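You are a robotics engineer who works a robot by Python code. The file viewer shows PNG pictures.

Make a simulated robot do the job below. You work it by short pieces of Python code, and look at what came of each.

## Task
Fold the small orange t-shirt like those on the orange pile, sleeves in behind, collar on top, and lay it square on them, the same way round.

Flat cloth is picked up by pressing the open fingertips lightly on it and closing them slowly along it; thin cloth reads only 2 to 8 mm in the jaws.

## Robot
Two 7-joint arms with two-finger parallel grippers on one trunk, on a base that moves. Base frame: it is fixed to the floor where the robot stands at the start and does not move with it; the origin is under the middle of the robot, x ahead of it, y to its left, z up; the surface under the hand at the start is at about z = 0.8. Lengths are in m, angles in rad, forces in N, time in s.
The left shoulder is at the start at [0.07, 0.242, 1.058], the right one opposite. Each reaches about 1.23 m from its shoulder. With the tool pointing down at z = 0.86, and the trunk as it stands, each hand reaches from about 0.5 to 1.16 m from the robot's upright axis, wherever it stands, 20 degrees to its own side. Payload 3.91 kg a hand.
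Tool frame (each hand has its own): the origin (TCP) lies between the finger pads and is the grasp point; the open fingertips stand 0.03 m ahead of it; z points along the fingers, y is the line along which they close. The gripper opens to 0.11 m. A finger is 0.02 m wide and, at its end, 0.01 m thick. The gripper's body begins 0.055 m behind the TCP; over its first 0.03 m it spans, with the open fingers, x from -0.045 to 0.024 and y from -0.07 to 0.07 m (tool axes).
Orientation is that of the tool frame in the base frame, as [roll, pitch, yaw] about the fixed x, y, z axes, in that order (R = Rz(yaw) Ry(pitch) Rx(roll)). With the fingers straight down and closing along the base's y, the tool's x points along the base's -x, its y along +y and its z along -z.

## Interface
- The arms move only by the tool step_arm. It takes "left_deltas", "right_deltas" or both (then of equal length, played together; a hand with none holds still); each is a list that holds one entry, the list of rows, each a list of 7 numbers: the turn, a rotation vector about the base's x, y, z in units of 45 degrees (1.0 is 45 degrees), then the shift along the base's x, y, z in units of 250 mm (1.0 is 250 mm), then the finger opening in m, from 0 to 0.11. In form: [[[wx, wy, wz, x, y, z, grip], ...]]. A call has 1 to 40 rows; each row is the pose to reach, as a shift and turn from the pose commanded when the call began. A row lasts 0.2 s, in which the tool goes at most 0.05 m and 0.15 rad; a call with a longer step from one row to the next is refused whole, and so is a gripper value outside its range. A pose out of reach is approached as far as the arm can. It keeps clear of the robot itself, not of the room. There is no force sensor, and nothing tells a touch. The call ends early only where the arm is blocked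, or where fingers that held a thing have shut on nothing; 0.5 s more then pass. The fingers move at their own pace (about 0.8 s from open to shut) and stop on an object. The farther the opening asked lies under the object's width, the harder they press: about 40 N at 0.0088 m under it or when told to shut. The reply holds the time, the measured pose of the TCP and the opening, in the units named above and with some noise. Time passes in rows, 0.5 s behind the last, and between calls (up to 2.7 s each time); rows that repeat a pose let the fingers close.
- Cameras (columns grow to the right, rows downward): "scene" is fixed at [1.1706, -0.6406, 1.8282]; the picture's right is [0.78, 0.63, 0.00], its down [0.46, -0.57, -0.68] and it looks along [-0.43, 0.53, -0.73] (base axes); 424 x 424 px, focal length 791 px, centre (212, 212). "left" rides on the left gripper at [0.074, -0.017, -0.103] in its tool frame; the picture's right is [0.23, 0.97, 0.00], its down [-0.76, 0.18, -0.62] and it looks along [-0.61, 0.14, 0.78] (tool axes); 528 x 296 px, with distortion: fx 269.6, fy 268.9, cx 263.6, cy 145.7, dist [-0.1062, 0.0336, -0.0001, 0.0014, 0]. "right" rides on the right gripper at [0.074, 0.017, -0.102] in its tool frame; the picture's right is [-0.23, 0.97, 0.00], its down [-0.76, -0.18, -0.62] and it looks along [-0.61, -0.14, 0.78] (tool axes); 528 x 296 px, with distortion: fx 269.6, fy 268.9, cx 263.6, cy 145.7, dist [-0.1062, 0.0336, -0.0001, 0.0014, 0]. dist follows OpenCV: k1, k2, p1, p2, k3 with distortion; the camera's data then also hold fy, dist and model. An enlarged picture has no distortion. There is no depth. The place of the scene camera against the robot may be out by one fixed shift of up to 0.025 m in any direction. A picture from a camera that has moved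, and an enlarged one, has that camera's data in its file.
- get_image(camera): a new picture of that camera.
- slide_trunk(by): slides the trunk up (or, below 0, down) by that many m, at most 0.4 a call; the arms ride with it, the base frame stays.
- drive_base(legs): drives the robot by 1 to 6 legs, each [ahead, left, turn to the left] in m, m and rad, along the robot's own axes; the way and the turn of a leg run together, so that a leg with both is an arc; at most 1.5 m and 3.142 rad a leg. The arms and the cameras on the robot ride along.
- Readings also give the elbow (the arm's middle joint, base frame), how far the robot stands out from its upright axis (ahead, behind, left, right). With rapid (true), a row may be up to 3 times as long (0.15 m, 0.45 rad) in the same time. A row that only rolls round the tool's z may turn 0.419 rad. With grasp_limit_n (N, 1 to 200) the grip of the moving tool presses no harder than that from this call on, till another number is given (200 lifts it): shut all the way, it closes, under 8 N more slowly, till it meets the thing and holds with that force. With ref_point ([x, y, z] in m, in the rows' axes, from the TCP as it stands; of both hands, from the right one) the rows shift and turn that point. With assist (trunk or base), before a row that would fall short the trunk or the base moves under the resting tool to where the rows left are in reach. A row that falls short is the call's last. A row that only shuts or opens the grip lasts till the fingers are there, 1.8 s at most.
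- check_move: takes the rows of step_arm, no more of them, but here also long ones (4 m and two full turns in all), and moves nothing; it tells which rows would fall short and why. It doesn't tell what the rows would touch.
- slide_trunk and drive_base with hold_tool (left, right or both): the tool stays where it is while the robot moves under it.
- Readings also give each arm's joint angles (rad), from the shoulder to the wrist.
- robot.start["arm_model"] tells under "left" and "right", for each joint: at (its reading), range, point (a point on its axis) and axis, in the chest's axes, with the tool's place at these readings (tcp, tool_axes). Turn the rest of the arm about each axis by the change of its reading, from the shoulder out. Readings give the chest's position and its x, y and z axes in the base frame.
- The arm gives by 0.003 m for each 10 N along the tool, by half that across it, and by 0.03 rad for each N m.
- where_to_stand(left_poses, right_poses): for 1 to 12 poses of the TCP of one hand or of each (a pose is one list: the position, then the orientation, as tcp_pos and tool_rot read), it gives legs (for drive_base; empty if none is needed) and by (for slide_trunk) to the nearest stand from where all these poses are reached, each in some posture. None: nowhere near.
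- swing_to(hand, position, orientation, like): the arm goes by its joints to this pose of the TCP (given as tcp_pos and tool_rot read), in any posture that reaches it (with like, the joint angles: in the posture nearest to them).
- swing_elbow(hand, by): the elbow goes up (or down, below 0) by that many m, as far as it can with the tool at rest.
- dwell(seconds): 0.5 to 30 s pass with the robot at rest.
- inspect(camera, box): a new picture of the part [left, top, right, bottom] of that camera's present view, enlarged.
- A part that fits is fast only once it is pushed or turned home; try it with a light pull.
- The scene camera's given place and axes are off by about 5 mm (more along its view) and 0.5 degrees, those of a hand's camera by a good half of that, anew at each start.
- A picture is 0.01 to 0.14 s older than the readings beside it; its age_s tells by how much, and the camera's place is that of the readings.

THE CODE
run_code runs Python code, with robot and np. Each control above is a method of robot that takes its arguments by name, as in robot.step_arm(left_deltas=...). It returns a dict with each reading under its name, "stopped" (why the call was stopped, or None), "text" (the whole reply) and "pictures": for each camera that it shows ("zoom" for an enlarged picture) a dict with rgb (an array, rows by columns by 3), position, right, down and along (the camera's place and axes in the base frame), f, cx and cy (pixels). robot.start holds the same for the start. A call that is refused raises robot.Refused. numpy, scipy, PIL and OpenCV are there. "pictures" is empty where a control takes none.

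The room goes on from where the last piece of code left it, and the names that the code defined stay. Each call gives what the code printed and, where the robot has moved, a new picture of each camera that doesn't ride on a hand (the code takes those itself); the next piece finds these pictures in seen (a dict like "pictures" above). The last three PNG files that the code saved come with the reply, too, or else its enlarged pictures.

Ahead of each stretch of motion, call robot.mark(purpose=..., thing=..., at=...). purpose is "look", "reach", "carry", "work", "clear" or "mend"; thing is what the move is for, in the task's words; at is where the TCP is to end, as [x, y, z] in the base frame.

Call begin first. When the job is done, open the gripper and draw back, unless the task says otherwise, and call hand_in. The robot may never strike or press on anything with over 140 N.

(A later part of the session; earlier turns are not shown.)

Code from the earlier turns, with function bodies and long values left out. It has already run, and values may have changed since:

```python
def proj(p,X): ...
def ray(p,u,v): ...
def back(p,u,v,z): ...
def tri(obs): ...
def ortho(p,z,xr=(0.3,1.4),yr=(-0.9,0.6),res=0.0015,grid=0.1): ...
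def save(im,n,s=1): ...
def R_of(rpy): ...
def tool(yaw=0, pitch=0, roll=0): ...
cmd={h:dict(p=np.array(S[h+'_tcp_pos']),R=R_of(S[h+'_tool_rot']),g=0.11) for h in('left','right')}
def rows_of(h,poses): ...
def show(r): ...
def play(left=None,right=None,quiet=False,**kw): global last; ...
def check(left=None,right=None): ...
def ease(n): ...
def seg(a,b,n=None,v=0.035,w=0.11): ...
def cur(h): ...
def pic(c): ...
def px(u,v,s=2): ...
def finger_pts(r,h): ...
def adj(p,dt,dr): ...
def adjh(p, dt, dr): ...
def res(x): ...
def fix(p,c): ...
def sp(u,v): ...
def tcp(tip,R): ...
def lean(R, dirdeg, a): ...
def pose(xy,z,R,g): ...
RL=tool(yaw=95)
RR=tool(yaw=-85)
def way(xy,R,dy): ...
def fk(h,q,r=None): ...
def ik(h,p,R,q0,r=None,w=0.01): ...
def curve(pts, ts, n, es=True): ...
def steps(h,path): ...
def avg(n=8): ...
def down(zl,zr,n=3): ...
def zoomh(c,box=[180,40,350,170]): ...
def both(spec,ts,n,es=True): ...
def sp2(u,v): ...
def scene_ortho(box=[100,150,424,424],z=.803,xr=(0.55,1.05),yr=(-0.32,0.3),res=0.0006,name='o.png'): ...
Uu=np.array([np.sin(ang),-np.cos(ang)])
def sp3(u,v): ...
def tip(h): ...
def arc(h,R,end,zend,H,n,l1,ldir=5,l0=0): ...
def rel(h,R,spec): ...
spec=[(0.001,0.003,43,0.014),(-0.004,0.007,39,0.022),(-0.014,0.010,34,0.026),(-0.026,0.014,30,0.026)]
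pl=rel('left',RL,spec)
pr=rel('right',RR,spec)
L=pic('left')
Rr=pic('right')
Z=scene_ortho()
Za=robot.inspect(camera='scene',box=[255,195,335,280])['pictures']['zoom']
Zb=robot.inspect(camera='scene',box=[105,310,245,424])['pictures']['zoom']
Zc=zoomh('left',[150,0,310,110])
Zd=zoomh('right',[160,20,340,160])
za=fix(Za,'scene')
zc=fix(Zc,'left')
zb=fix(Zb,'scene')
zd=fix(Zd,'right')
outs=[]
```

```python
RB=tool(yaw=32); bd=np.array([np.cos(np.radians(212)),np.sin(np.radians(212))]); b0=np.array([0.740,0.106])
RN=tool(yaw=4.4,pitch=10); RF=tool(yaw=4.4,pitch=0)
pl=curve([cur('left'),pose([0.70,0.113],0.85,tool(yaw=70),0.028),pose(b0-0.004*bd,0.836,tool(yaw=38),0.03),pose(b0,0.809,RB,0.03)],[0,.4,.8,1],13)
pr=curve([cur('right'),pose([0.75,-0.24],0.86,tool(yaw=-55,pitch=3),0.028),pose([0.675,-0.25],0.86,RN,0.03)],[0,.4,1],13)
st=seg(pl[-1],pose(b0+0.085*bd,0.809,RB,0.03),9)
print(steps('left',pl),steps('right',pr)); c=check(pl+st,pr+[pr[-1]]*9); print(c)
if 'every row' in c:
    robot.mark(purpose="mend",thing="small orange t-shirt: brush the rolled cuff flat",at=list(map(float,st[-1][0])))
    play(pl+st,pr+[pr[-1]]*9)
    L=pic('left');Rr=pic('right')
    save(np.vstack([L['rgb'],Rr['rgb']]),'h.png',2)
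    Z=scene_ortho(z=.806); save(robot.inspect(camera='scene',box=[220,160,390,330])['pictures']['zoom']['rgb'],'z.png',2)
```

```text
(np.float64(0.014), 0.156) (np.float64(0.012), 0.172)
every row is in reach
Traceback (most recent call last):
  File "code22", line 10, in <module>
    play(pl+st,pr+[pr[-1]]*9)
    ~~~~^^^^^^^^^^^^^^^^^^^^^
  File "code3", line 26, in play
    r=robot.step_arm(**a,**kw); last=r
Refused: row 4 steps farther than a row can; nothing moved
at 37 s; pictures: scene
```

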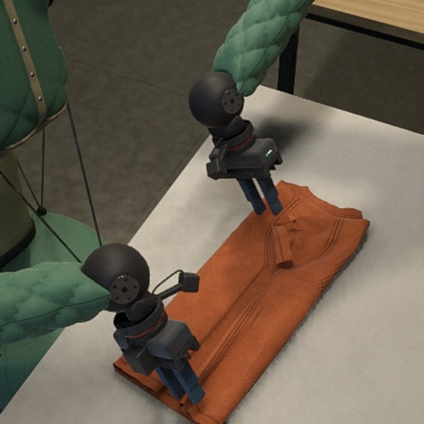

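```python
pl=curve([cur('left'),pose([0.70,0.113],0.85,tool(yaw=70),0.028),pose(b0-0.004*bd,0.836,tool(yaw=38),0.03),pose(b0,0.809,RB,0.03)],[0,.45,.82,1],14)
st=seg(pl[-1],pose(b0+0.085*bd,0.809,RB,0.03),9)
pr=curve([cur('right'),pose([0.76,-0.24],0.86,tool(yaw=-60,pitch=3),0.028),pose([0.675,-0.25],0.86,RN,0.03)],[0,.35,1],23)
print(steps('left',pl+st),steps('right',pr)); c=check(pl+st,pr); print(c)
if 'every row' in c:
    robot.mark(purpose="mend",thing="small orange t-shirt: brush the rolled cuff flat",at=list(map(float,st[-1][0])))
    play(pl+st,pr)
    L=pic('left');Rr=pic('right')
    save(np.vstack([L['rgb'],Rr['rgb']]),'h.png',2)
    Z=scene_ortho(z=.806); save(robot.inspect(camera='scene',box=[220,160,390,330])['pictures']['zoom']['rgb'],'z.png',2)
```

```text
(np.float64(0.014), 0.138) (np.float64(0.008), 0.098)
every row is in reach
left [0.667  0.0612 0.8405] [-3.140e+00 -2.000e-03 -2.585e+00] g 0.0293 err [-0.0009  0.0002  0.0015] q [1.887, 0.599, -1.988, 2.025, -1.438, 1.244, -1.232] elb [0.517, 0.519, 1.189]
right [ 0.6697 -0.2503  0.8901] [ 3.138  0.178 -3.067] g 0.0293 err [-0.0001  0.0001  0.0006] q [1.669, 1.03, -1.632, 2.159, -1.679, 1.47, -2.08] elb [0.379, -0.687, 1.087]
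t 41.8 stopped None base [0.0004, 0.0012, 0.0] chest [0.0097, -0.0016, 1.0578]
at 42 s; pictures: scene, h.png, o.png, z.png
```

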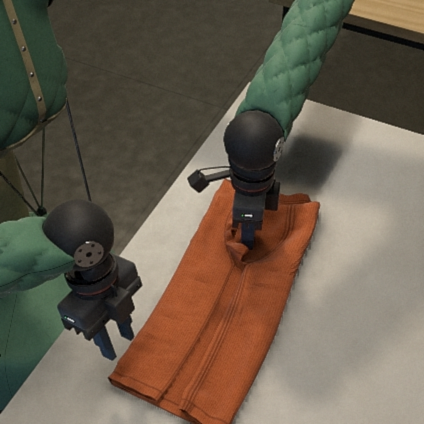

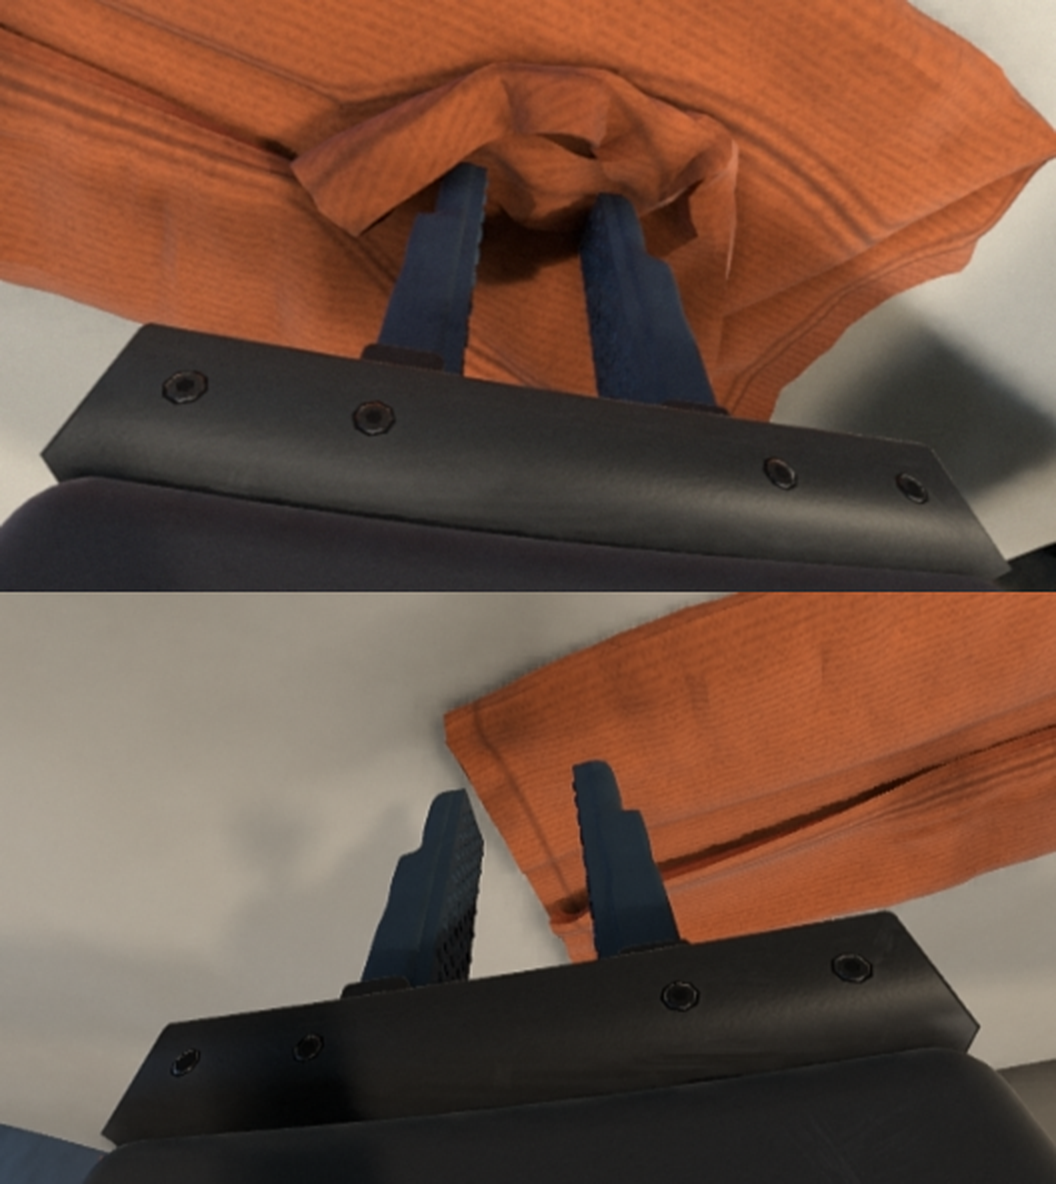

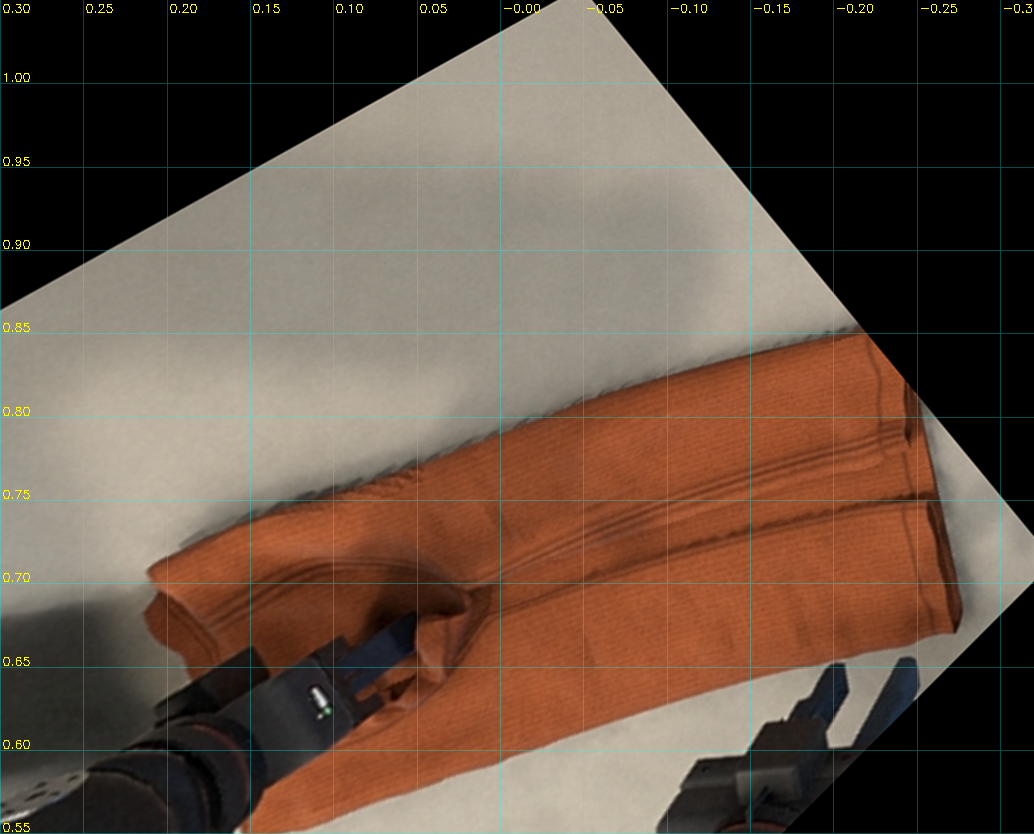

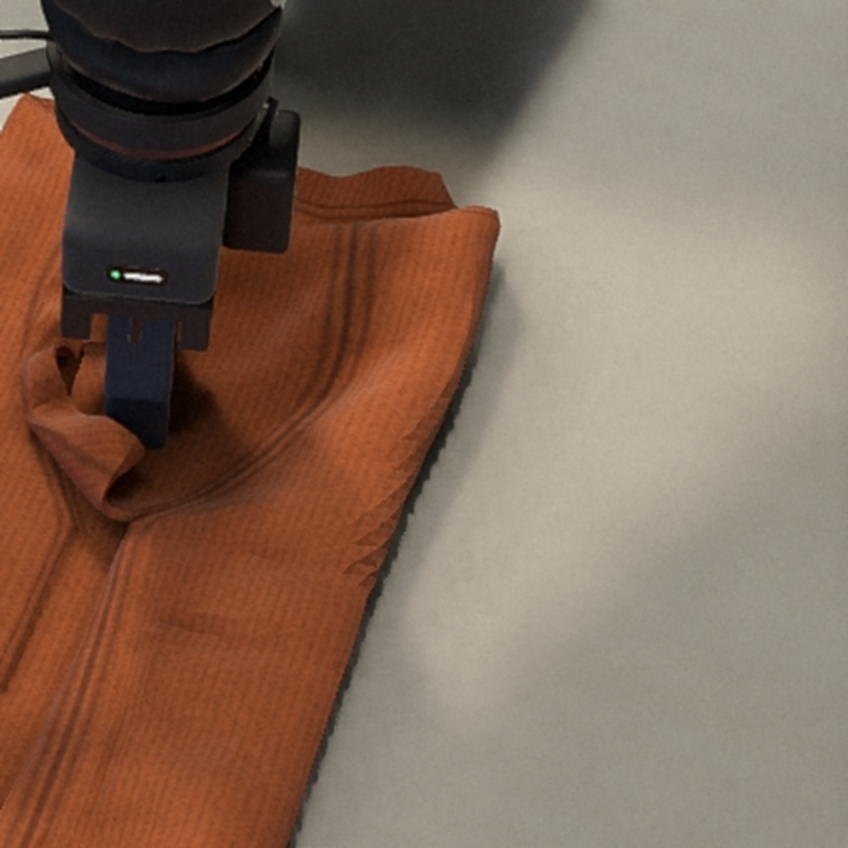

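```python
Za=robot.inspect(camera='scene',box=[205,205,285,285])['pictures']['zoom']; save(Za['rgb'],'z1.png',2)
Zc=zoomh('left',[135,15,385,155]); save(Zc['rgb'],'z2.png',2)
Zd=robot.inspect(camera='scene',box=[100,320,240,424])['pictures']['zoom']; save(Zd['rgb'],'z3.png',2)
```

```text
at 42 s; pictures: z1.png, z2.png, z3.png
```

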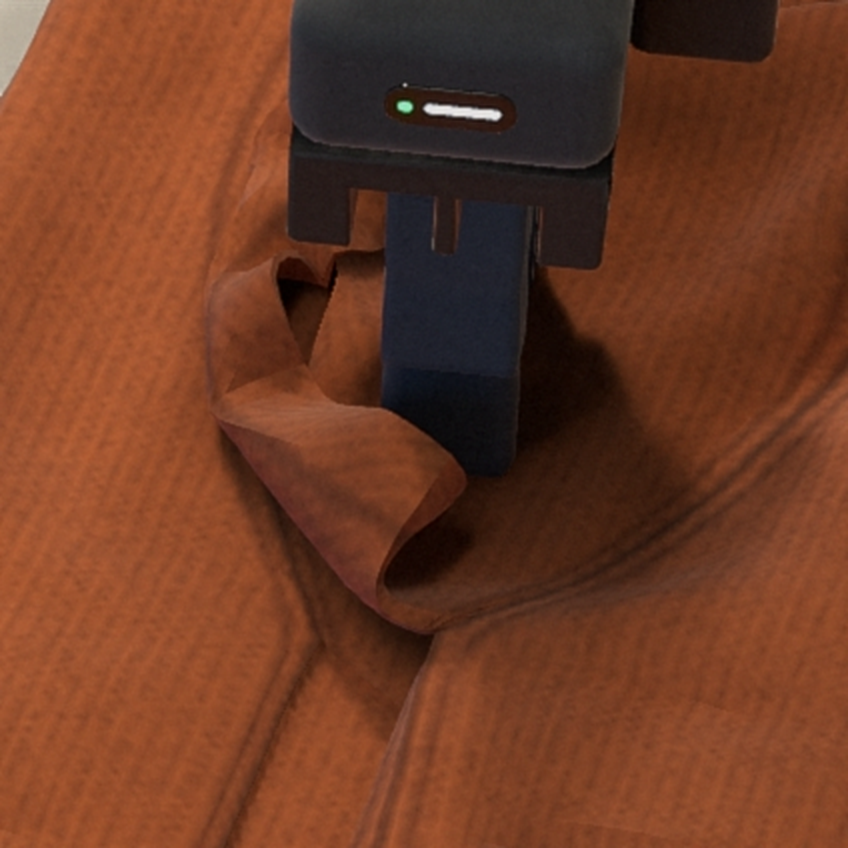

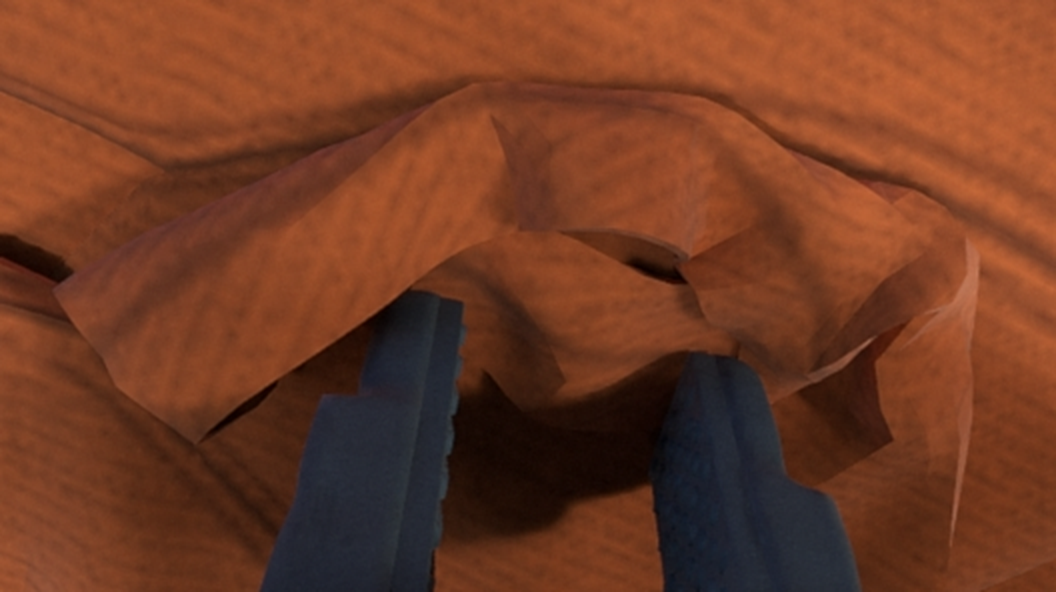

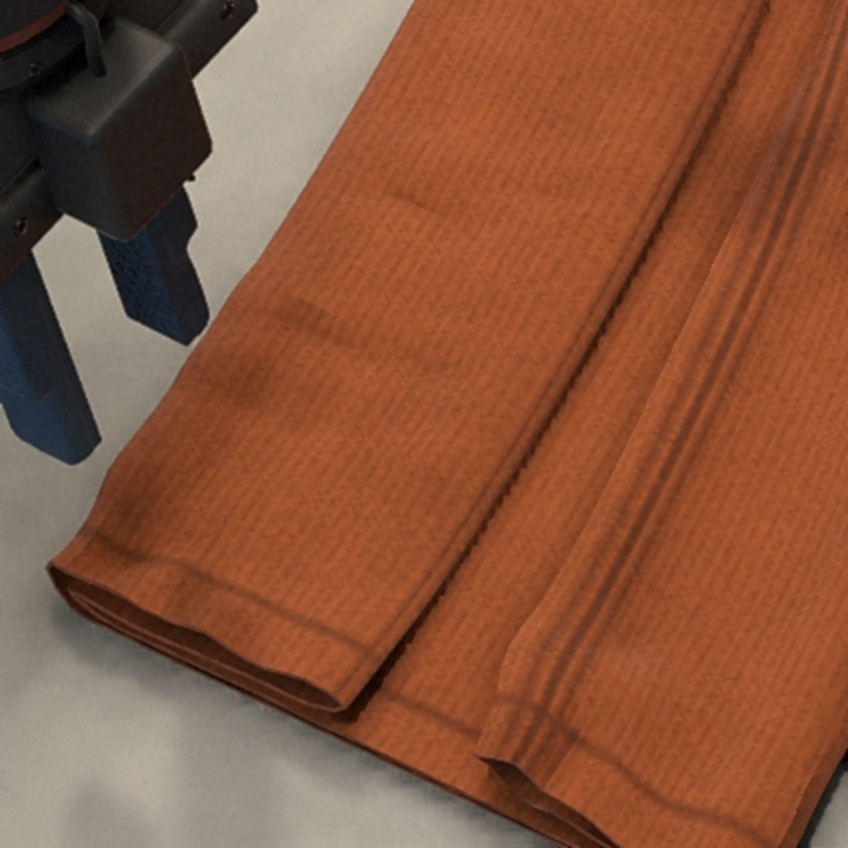

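```python
p0=tip('left')[:2]
st=curve([cur('left'),pose(p0+0.002*bd,0.8165,RB,0.03),pose(p0+0.02*bd,0.8195,RB,0.03),pose(p0+0.052*bd,0.817,RB,0.03)],[0,.25,.55,1],8)
robot.mark(purpose="mend",thing="small orange t-shirt: turn the rolled cuff flat",at=list(map(float,st[-1][0])))
play(left=st)
L=pic('left'); save(L['rgb'],'h.png',2)
Za=robot.inspect(camera='scene',box=[170,170,290,290])['pictures']['zoom']; save(Za['rgb'],'z1.png',2)
Z=scene_ortho(z=.806,xr=(0.47,0.92))
```

```text
left [0.6224 0.0333 0.8482] [-3.140e+00 -2.000e-03 -2.585e+00] g 0.0293 err [-0.0014 -0.0001  0.0012] q [1.908, 0.564, -1.976, 2.105, -1.438, 1.237, -1.122] elb [0.523, 0.503, 1.201]
right [ 0.6699 -0.2504  0.8899] [ 3.138  0.178 -3.068] g 0.0293 err [ 0.0001 -0.      0.0004] q [1.688, 1.028, -1.651, 2.159, -1.674, 1.461, -2.079] elb [0.379, -0.687, 1.091]
t 43.7 stopped None base [0.0004, 0.0012, 0.0] chest [0.0097, -0.0019, 1.0567]
at 44 s; pictures: scene, h.png, z1.png, o.png
```

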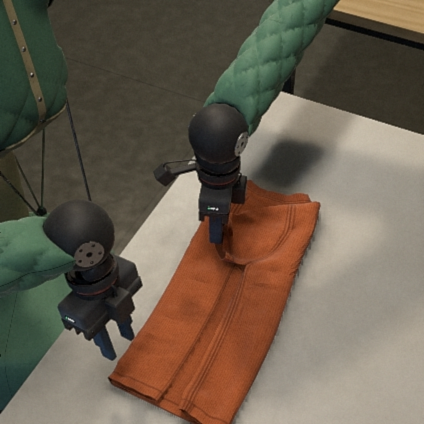

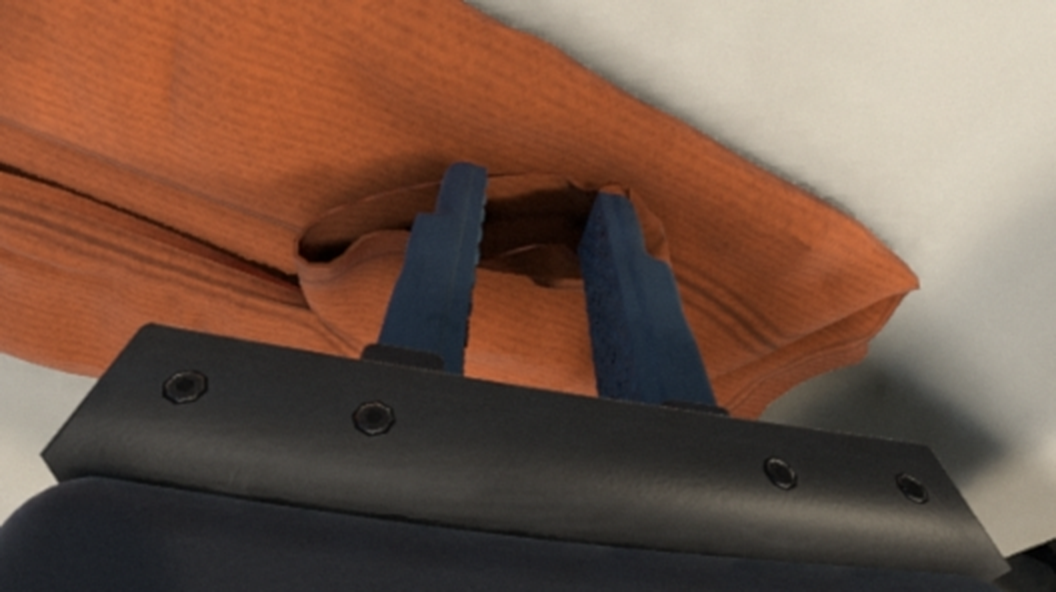

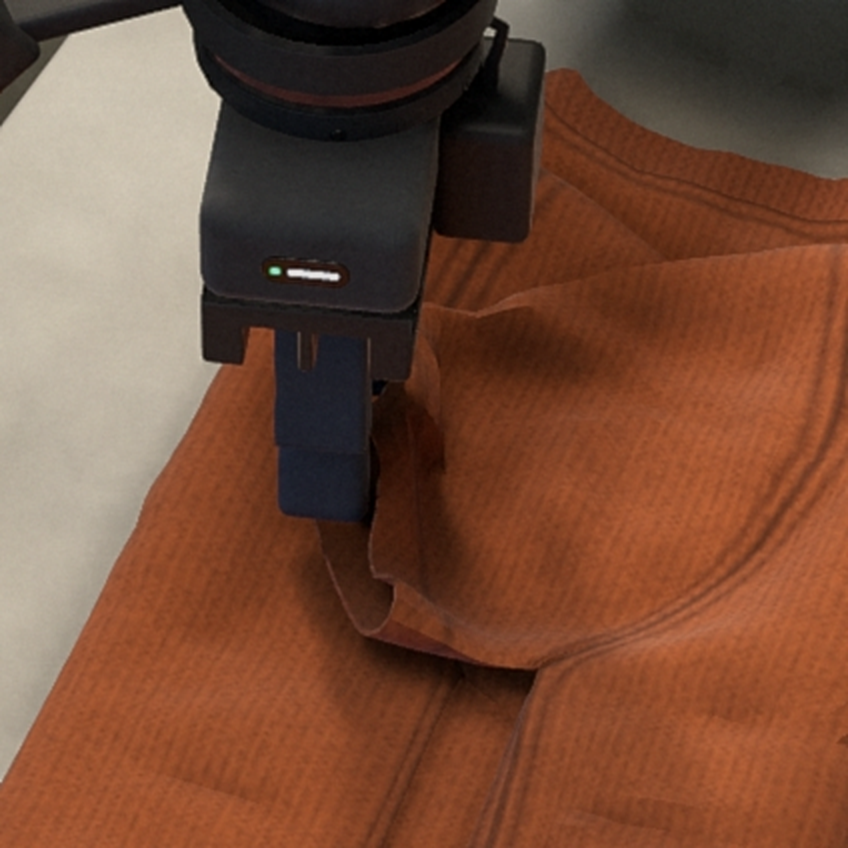

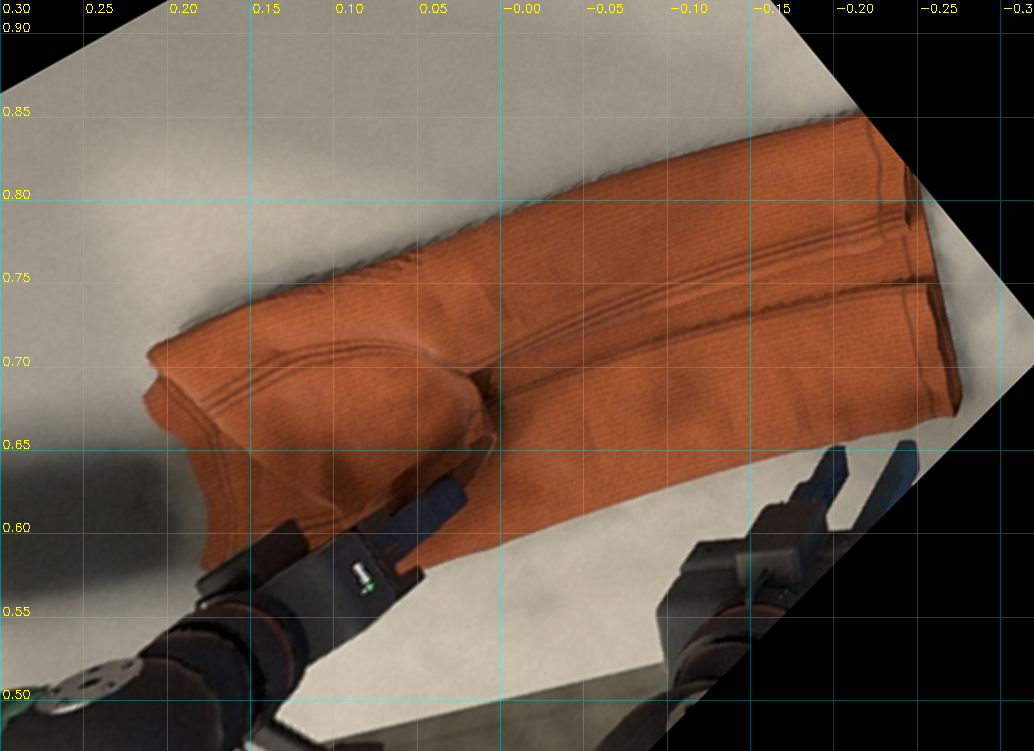

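```python
def hd(a): return np.array([np.cos(np.radians(a)),np.sin(np.radians(a))])
RN=tool(yaw=14,pitch=8,roll=3); RF=tool(yaw=14,pitch=0,roll=3)
print(RF.apply([0,0,1]))
hN=np.array([0.675,-0.277])+0.018*hd(14)+0.02*hd(104); hF=hN+0.152*hd(14)
p0=tip('left')[:2]
pl=curve([cur('left'),pose(p0+0.012*bd,0.828,RB,0.03),pose(p0+[0.01,-0.01],0.87,tool(yaw=28),0.034),pose([0.79,-0.10],0.885,tool(yaw=18),0.034),pose(hF,0.84,RF,0.034)],[0,.12,.28,.68,1],18)
pr=curve([cur('right'),pose(hN,0.84,RN,0.034)],[0,1],18)
print(steps('left',pl),steps('right',pr)); c=check(pl,pr); print(c)
if 'every row' in c:
    robot.mark(purpose="reach",thing="small orange t-shirt, hem corners",at=list(map(float,pl[-1][0])))
    play(pl,pr)
    L=pic('left');Rr=pic('right')
    save(np.vstack([L['rgb'],Rr['rgb']]),'h.png',2)
    yr=(-0.33,-0.1);xr=(0.62,0.92)
    save(np.hstack([ortho(fix(L,'left'),.805,xr,yr,0.0005,0.05),ortho(fix(Rr,'right'),.805,xr,yr,0.0005,0.05)]),'o1.png')
    Z=scene_ortho(z=.806,xr=(0.47,0.92))
```

```text
[-0.01266121  0.05078135 -0.99862953]
(np.float64(0.044), 0.031) (np.float64(0.002), 0.013)
every row is in reach
left [ 0.8344 -0.2181  0.8707] [ 3.086e+00  2.000e-03 -2.895e+00] g 0.0322 err [-0.0011 -0.0001  0.0007] q [1.785, 0.012, -1.873, 1.246, -1.285, 1.412, -1.723] elb [0.601, 0.214, 1.162]
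right [ 0.6843 -0.2549  0.8702] [ 3.084  0.141 -2.899] g 0.0324 err [0.0003 0.0009 0.0005] q [1.648, 1.033, -1.644, 2.105, -1.616, 1.407, -2.311] elb [0.378, -0.688, 1.078]
t 48.0 stopped None base [0.0004, 0.0012, 0.0] chest [0.0109, -0.004, 1.0563]
at 48 s; pictures: scene, h.png, o1.png, o.png
```

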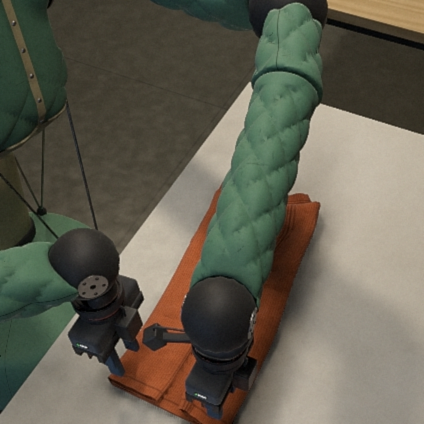

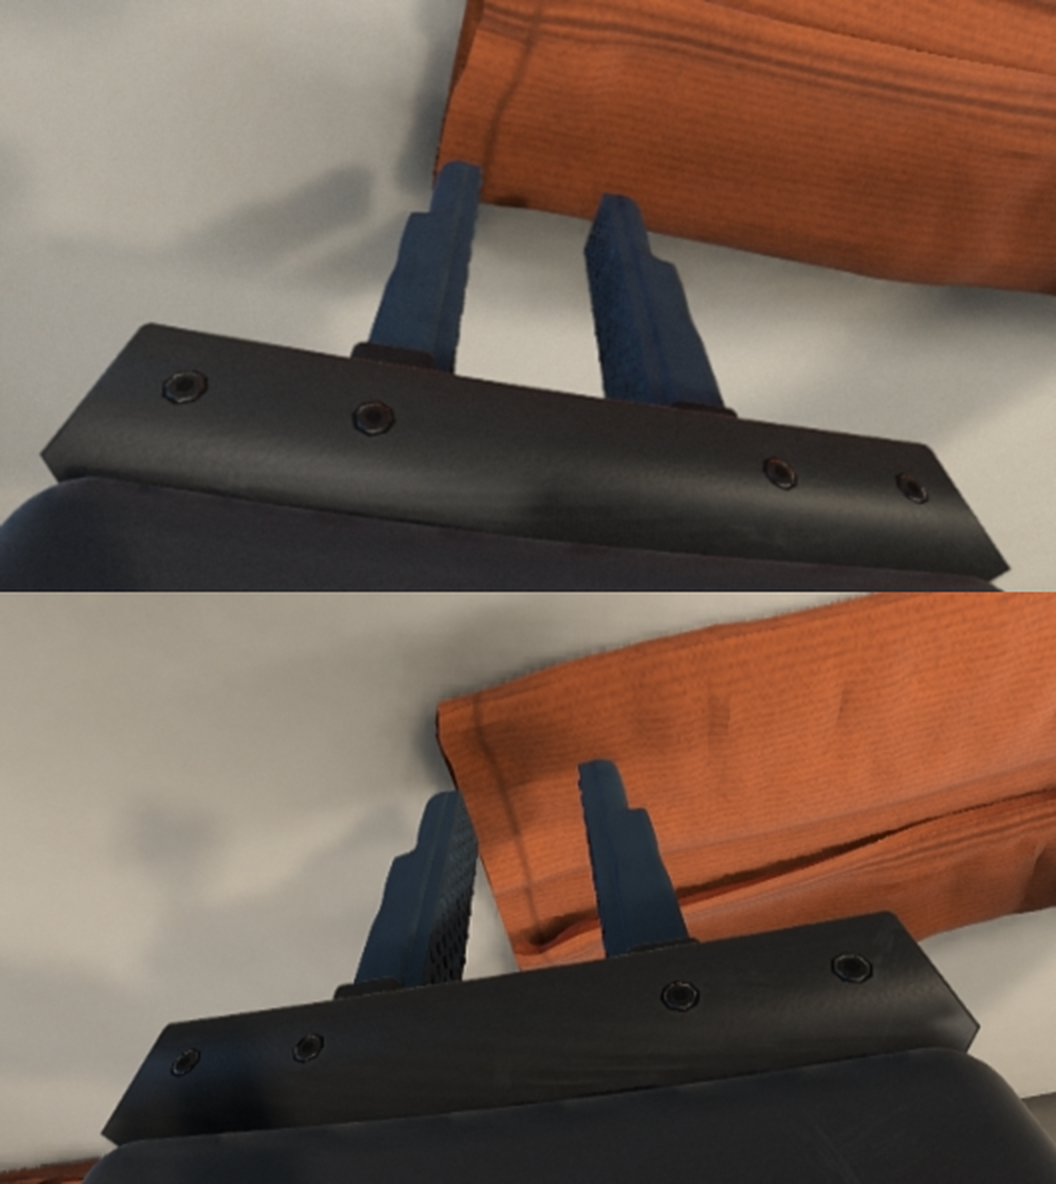

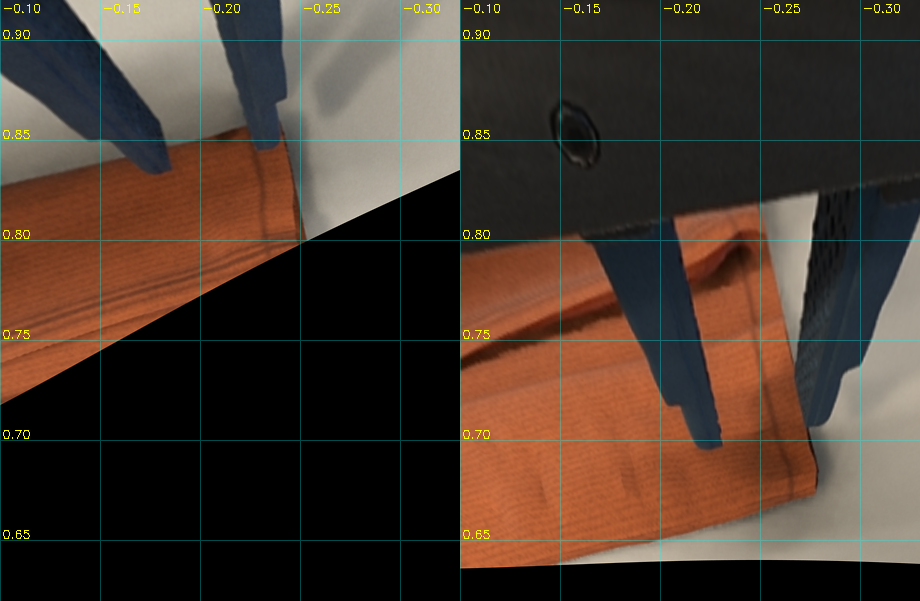

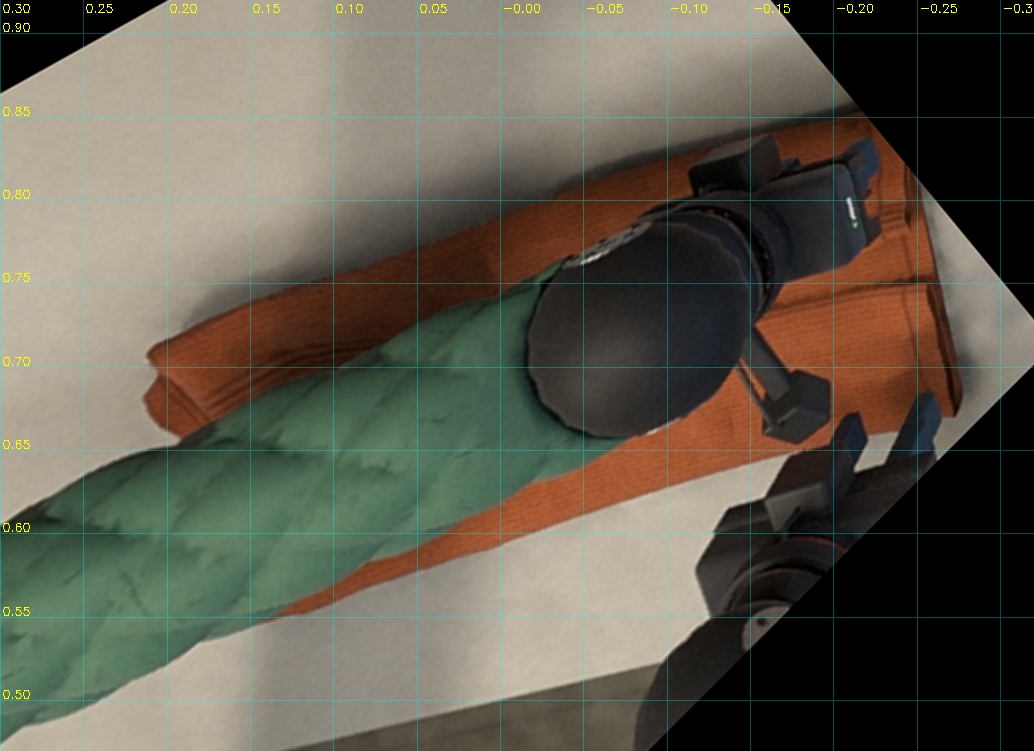

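```python
hN=np.array([0.686,-0.257]); hF=np.array([0.836,-0.225])
pl=curve([cur('left'),pose(hF,0.815,RF,0.034),pose(hF,0.8008,RF,0.034)],[0,.6,1],5)
pr=curve([cur('right'),pose(hN,0.815,RN,0.034),pose(hN,0.8025,RN,0.034)],[0,.6,1],5)
robot.mark(purpose="reach",thing="small orange t-shirt, hem corners",at=list(map(float,pl[-1][0])))
r=play(pl,pr)
el=r['left_tcp_pos'][2]-cmd['left']['p'][2]; er=r['right_tcp_pos'][2]-cmd['right']['p'][2]
if el>0.0018 and er>0.0015:
    robot.mark(purpose="work",thing="small orange t-shirt: pinch the hem corners",at=list(map(float,pl[-1][0])))
    gs=[0.027,0.021,0.015,0.0]
    a=cur('left');b=cur('right')
    r=play([(a[0],a[1],g) for g in gs],[(b[0],b[1],g) for g in gs])
L=pic('left');Rr=pic('right')
save(np.vstack([L['rgb'],Rr['rgb']]),'h.png',2)
save(np.vstack([zoomh('left')['rgb'],zoomh('right')['rgb']]),'z.png',2)
Z=scene_ortho(z=.806,xr=(0.47,0.92))
```

```text
left [ 0.8355 -0.2274  0.8349] [ 3.095e+00  3.000e-03 -2.894e+00] g 0.0317 err [-0.0009 -0.0009  0.0041] q [1.744, -0.007, -1.887, 1.222, -1.312, 1.377, -1.721] elb [0.604, 0.203, 1.138]
right [ 0.6823 -0.2595  0.8352] [ 3.087  0.143 -2.899] g 0.0322 err [-0.     0.     0.003] q [1.6, 1.04, -1.66, 2.105, -1.669, 1.37, -2.314] elb [0.376, -0.69, 1.063]
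t 49.9 stopped None base [0.0004, 0.0012, 0.0] chest [0.0094, -0.0039, 1.0564]
left [ 0.8354 -0.2273  0.8347] [ 3.089e+00 -2.000e-03 -2.894e+00] g 0.0061 err [-0.001  -0.0008  0.0039] q [1.742, -0.009, -1.885, 1.22, -1.307, 1.384, -1.723] elb [0.604, 0.202, 1.138]
right [ 0.6829 -0.2596  0.8346] [ 3.086  0.141 -2.899] g 0.0022 err [ 0.0006 -0.0001  0.0024] q [1.599, 1.038, -1.66, 2.103, -1.669, 1.37, -2.314] elb [0.376, -0.69, 1.062]
t 56.0 stopped None base [0.0004, 0.0012, 0.0] chest [0.0097, -0.004, 1.0563]
at 56 s; pictures: scene, h.png, z.png, o.png
```

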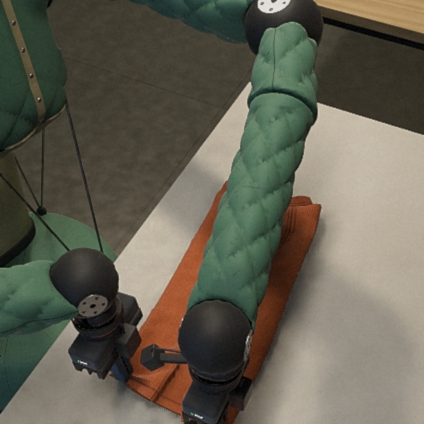

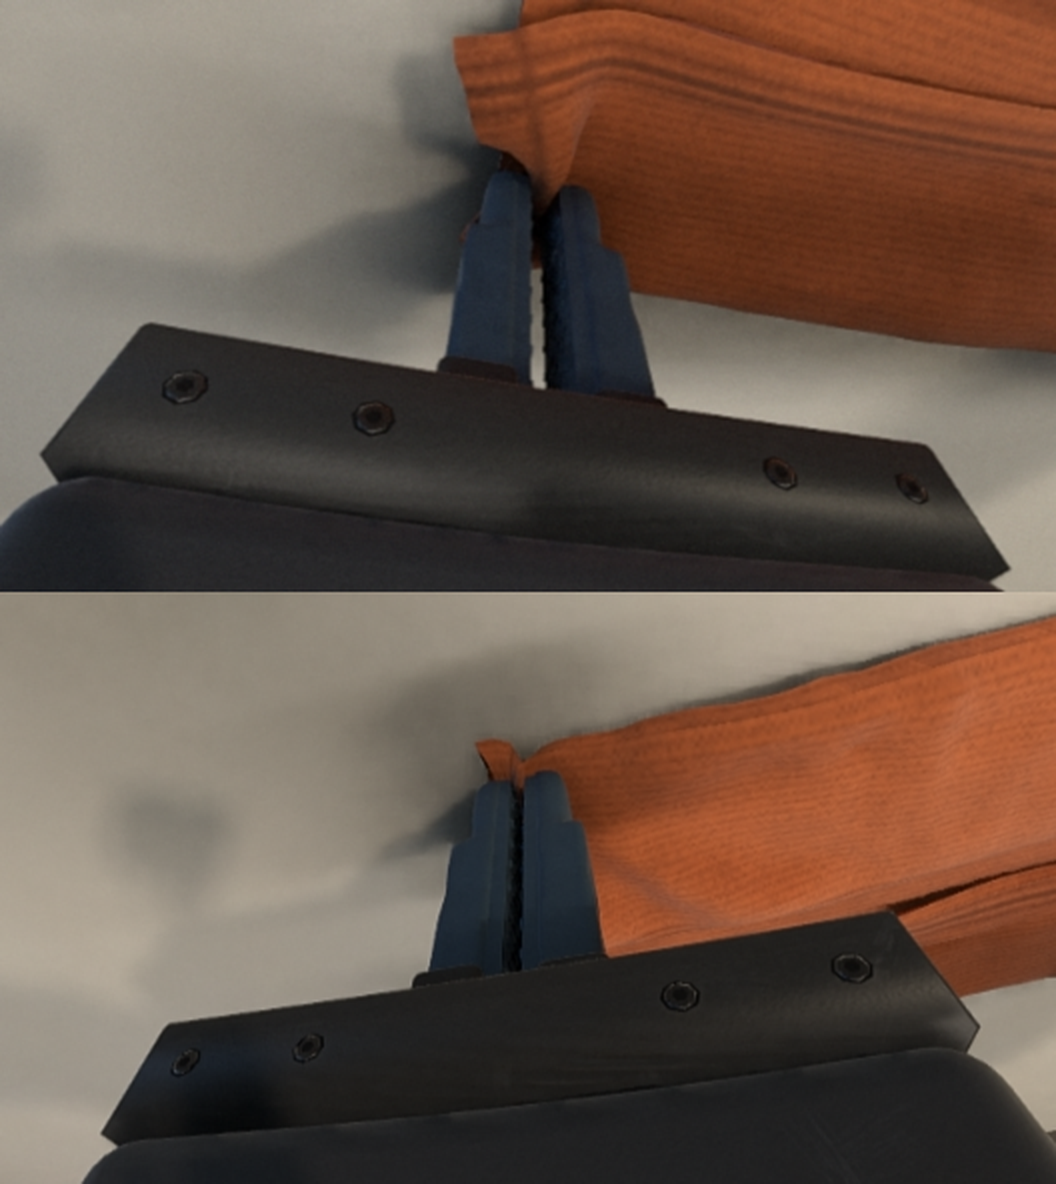

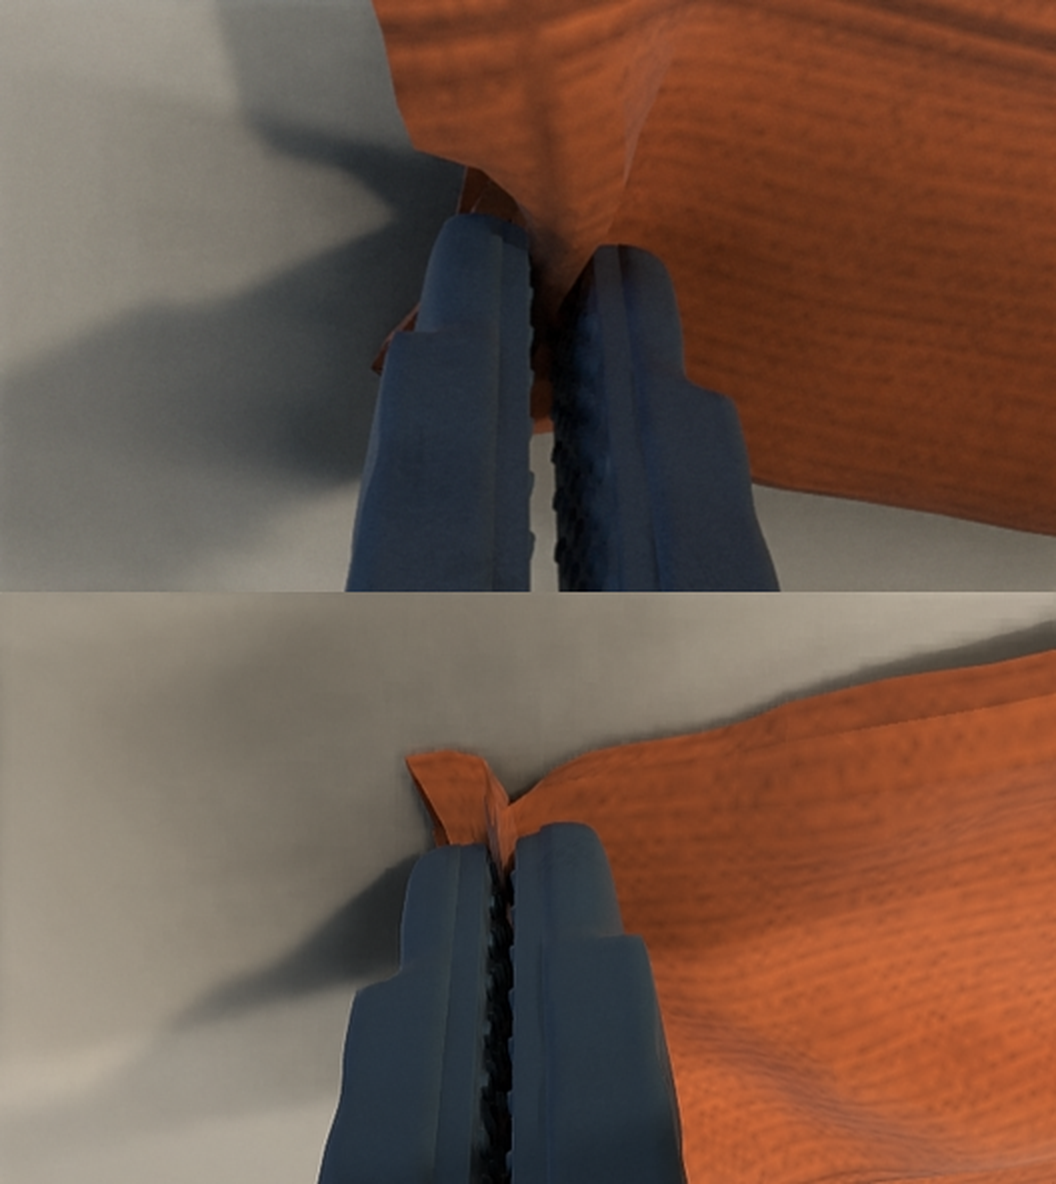

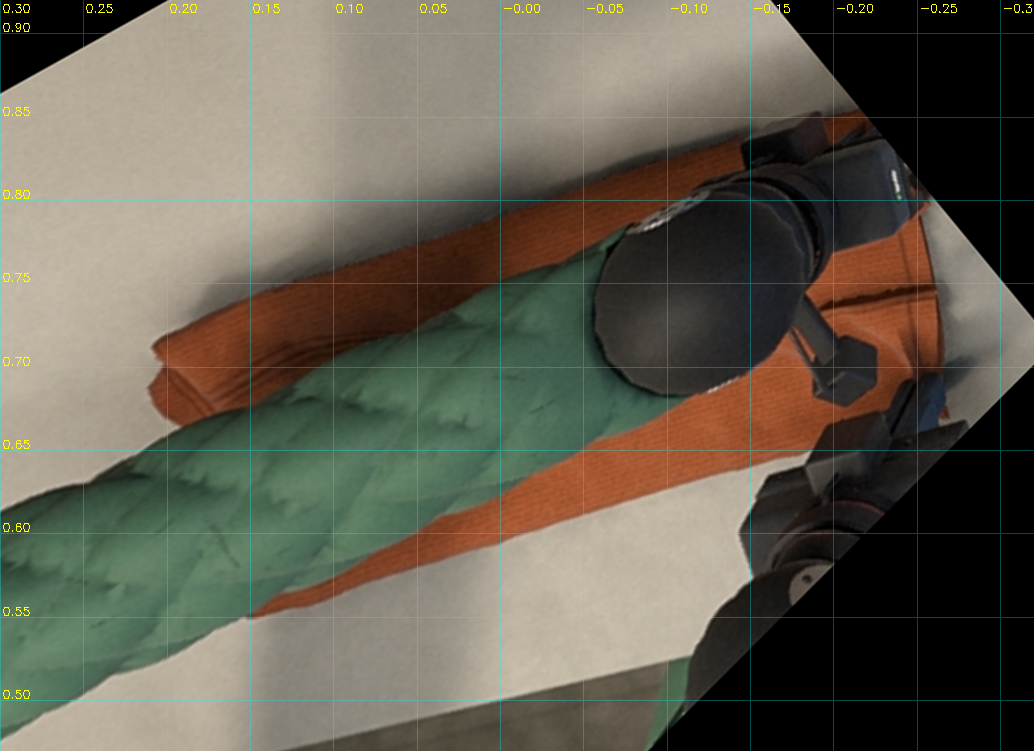

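```python
C0=np.array([0.6925,0.0]); A4=107.5; V4=hd(A4); U4=hd(A4-90)
def sp4(u,v): return C0+u*U4+v*V4
def halfarc(h,end,zend,H,n,pitch):
    p0=tip(h); out=[]
    for s in ease(n):
        th=np.pi*s; k=(1-np.cos(th))/2
        xy=p0[:2]+(end-p0[:2])*k; z=p0[2]+(zend-p0[2])*k+H*np.sin(th)
        out.append(pose(xy,z,tool(yaw=14+3.5*k,pitch=pitch,roll=3-23*s),0.0))
    return out
n=24
HL=halfarc('left',sp4(0.076,0.157),0.823,0.15,n,0); HR=halfarc('right',sp4(-0.076,0.157),0.823,0.15,n,8)
print(steps('left',HL),steps('right',HR)); c=check(HL,HR); print(c)
if 'every row' in c:
    robot.mark(purpose="work",thing="small orange t-shirt: fold the hem up to the shoulders",at=list(map(float,HL[-1][0])))
    play(HL[:14],HR[:14])
    L=pic('left');Rr=pic('right')
    save(np.vstack([L['rgb'],Rr['rgb']]),'h.png',2)
    Z=scene_ortho(z=.806,xr=(0.47,0.92)); save(Z['rgb'],'z.png',2)
```

```text
(np.float64(0.036), 0.022) (np.float64(0.034), 0.021)
every row is in reach
left [0.7546 0.0446 0.9876] [-2.955 -0.003 -2.855] g 0.0032 err [-0.0013  0.0001  0.0009] q [1.927, 0.614, -1.789, 1.829, -1.276, 1.302, -1.688] elb [0.507, 0.524, 1.212]
right [0.6062 0.0022 0.9877] [-2.964  0.138 -2.855] g 0.0022 err [ 0.0009 -0.      0.0007] q [1.838, 0.508, -1.597, 2.124, -1.504, 1.677, -1.812] elb [0.544, -0.473, 1.187]
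t 59.4 stopped None base [0.0004, 0.0012, 0.0] chest [0.0108, -0.0002, 1.0572]
at 60 s; pictures: scene, h.png, o.png, z.png
```

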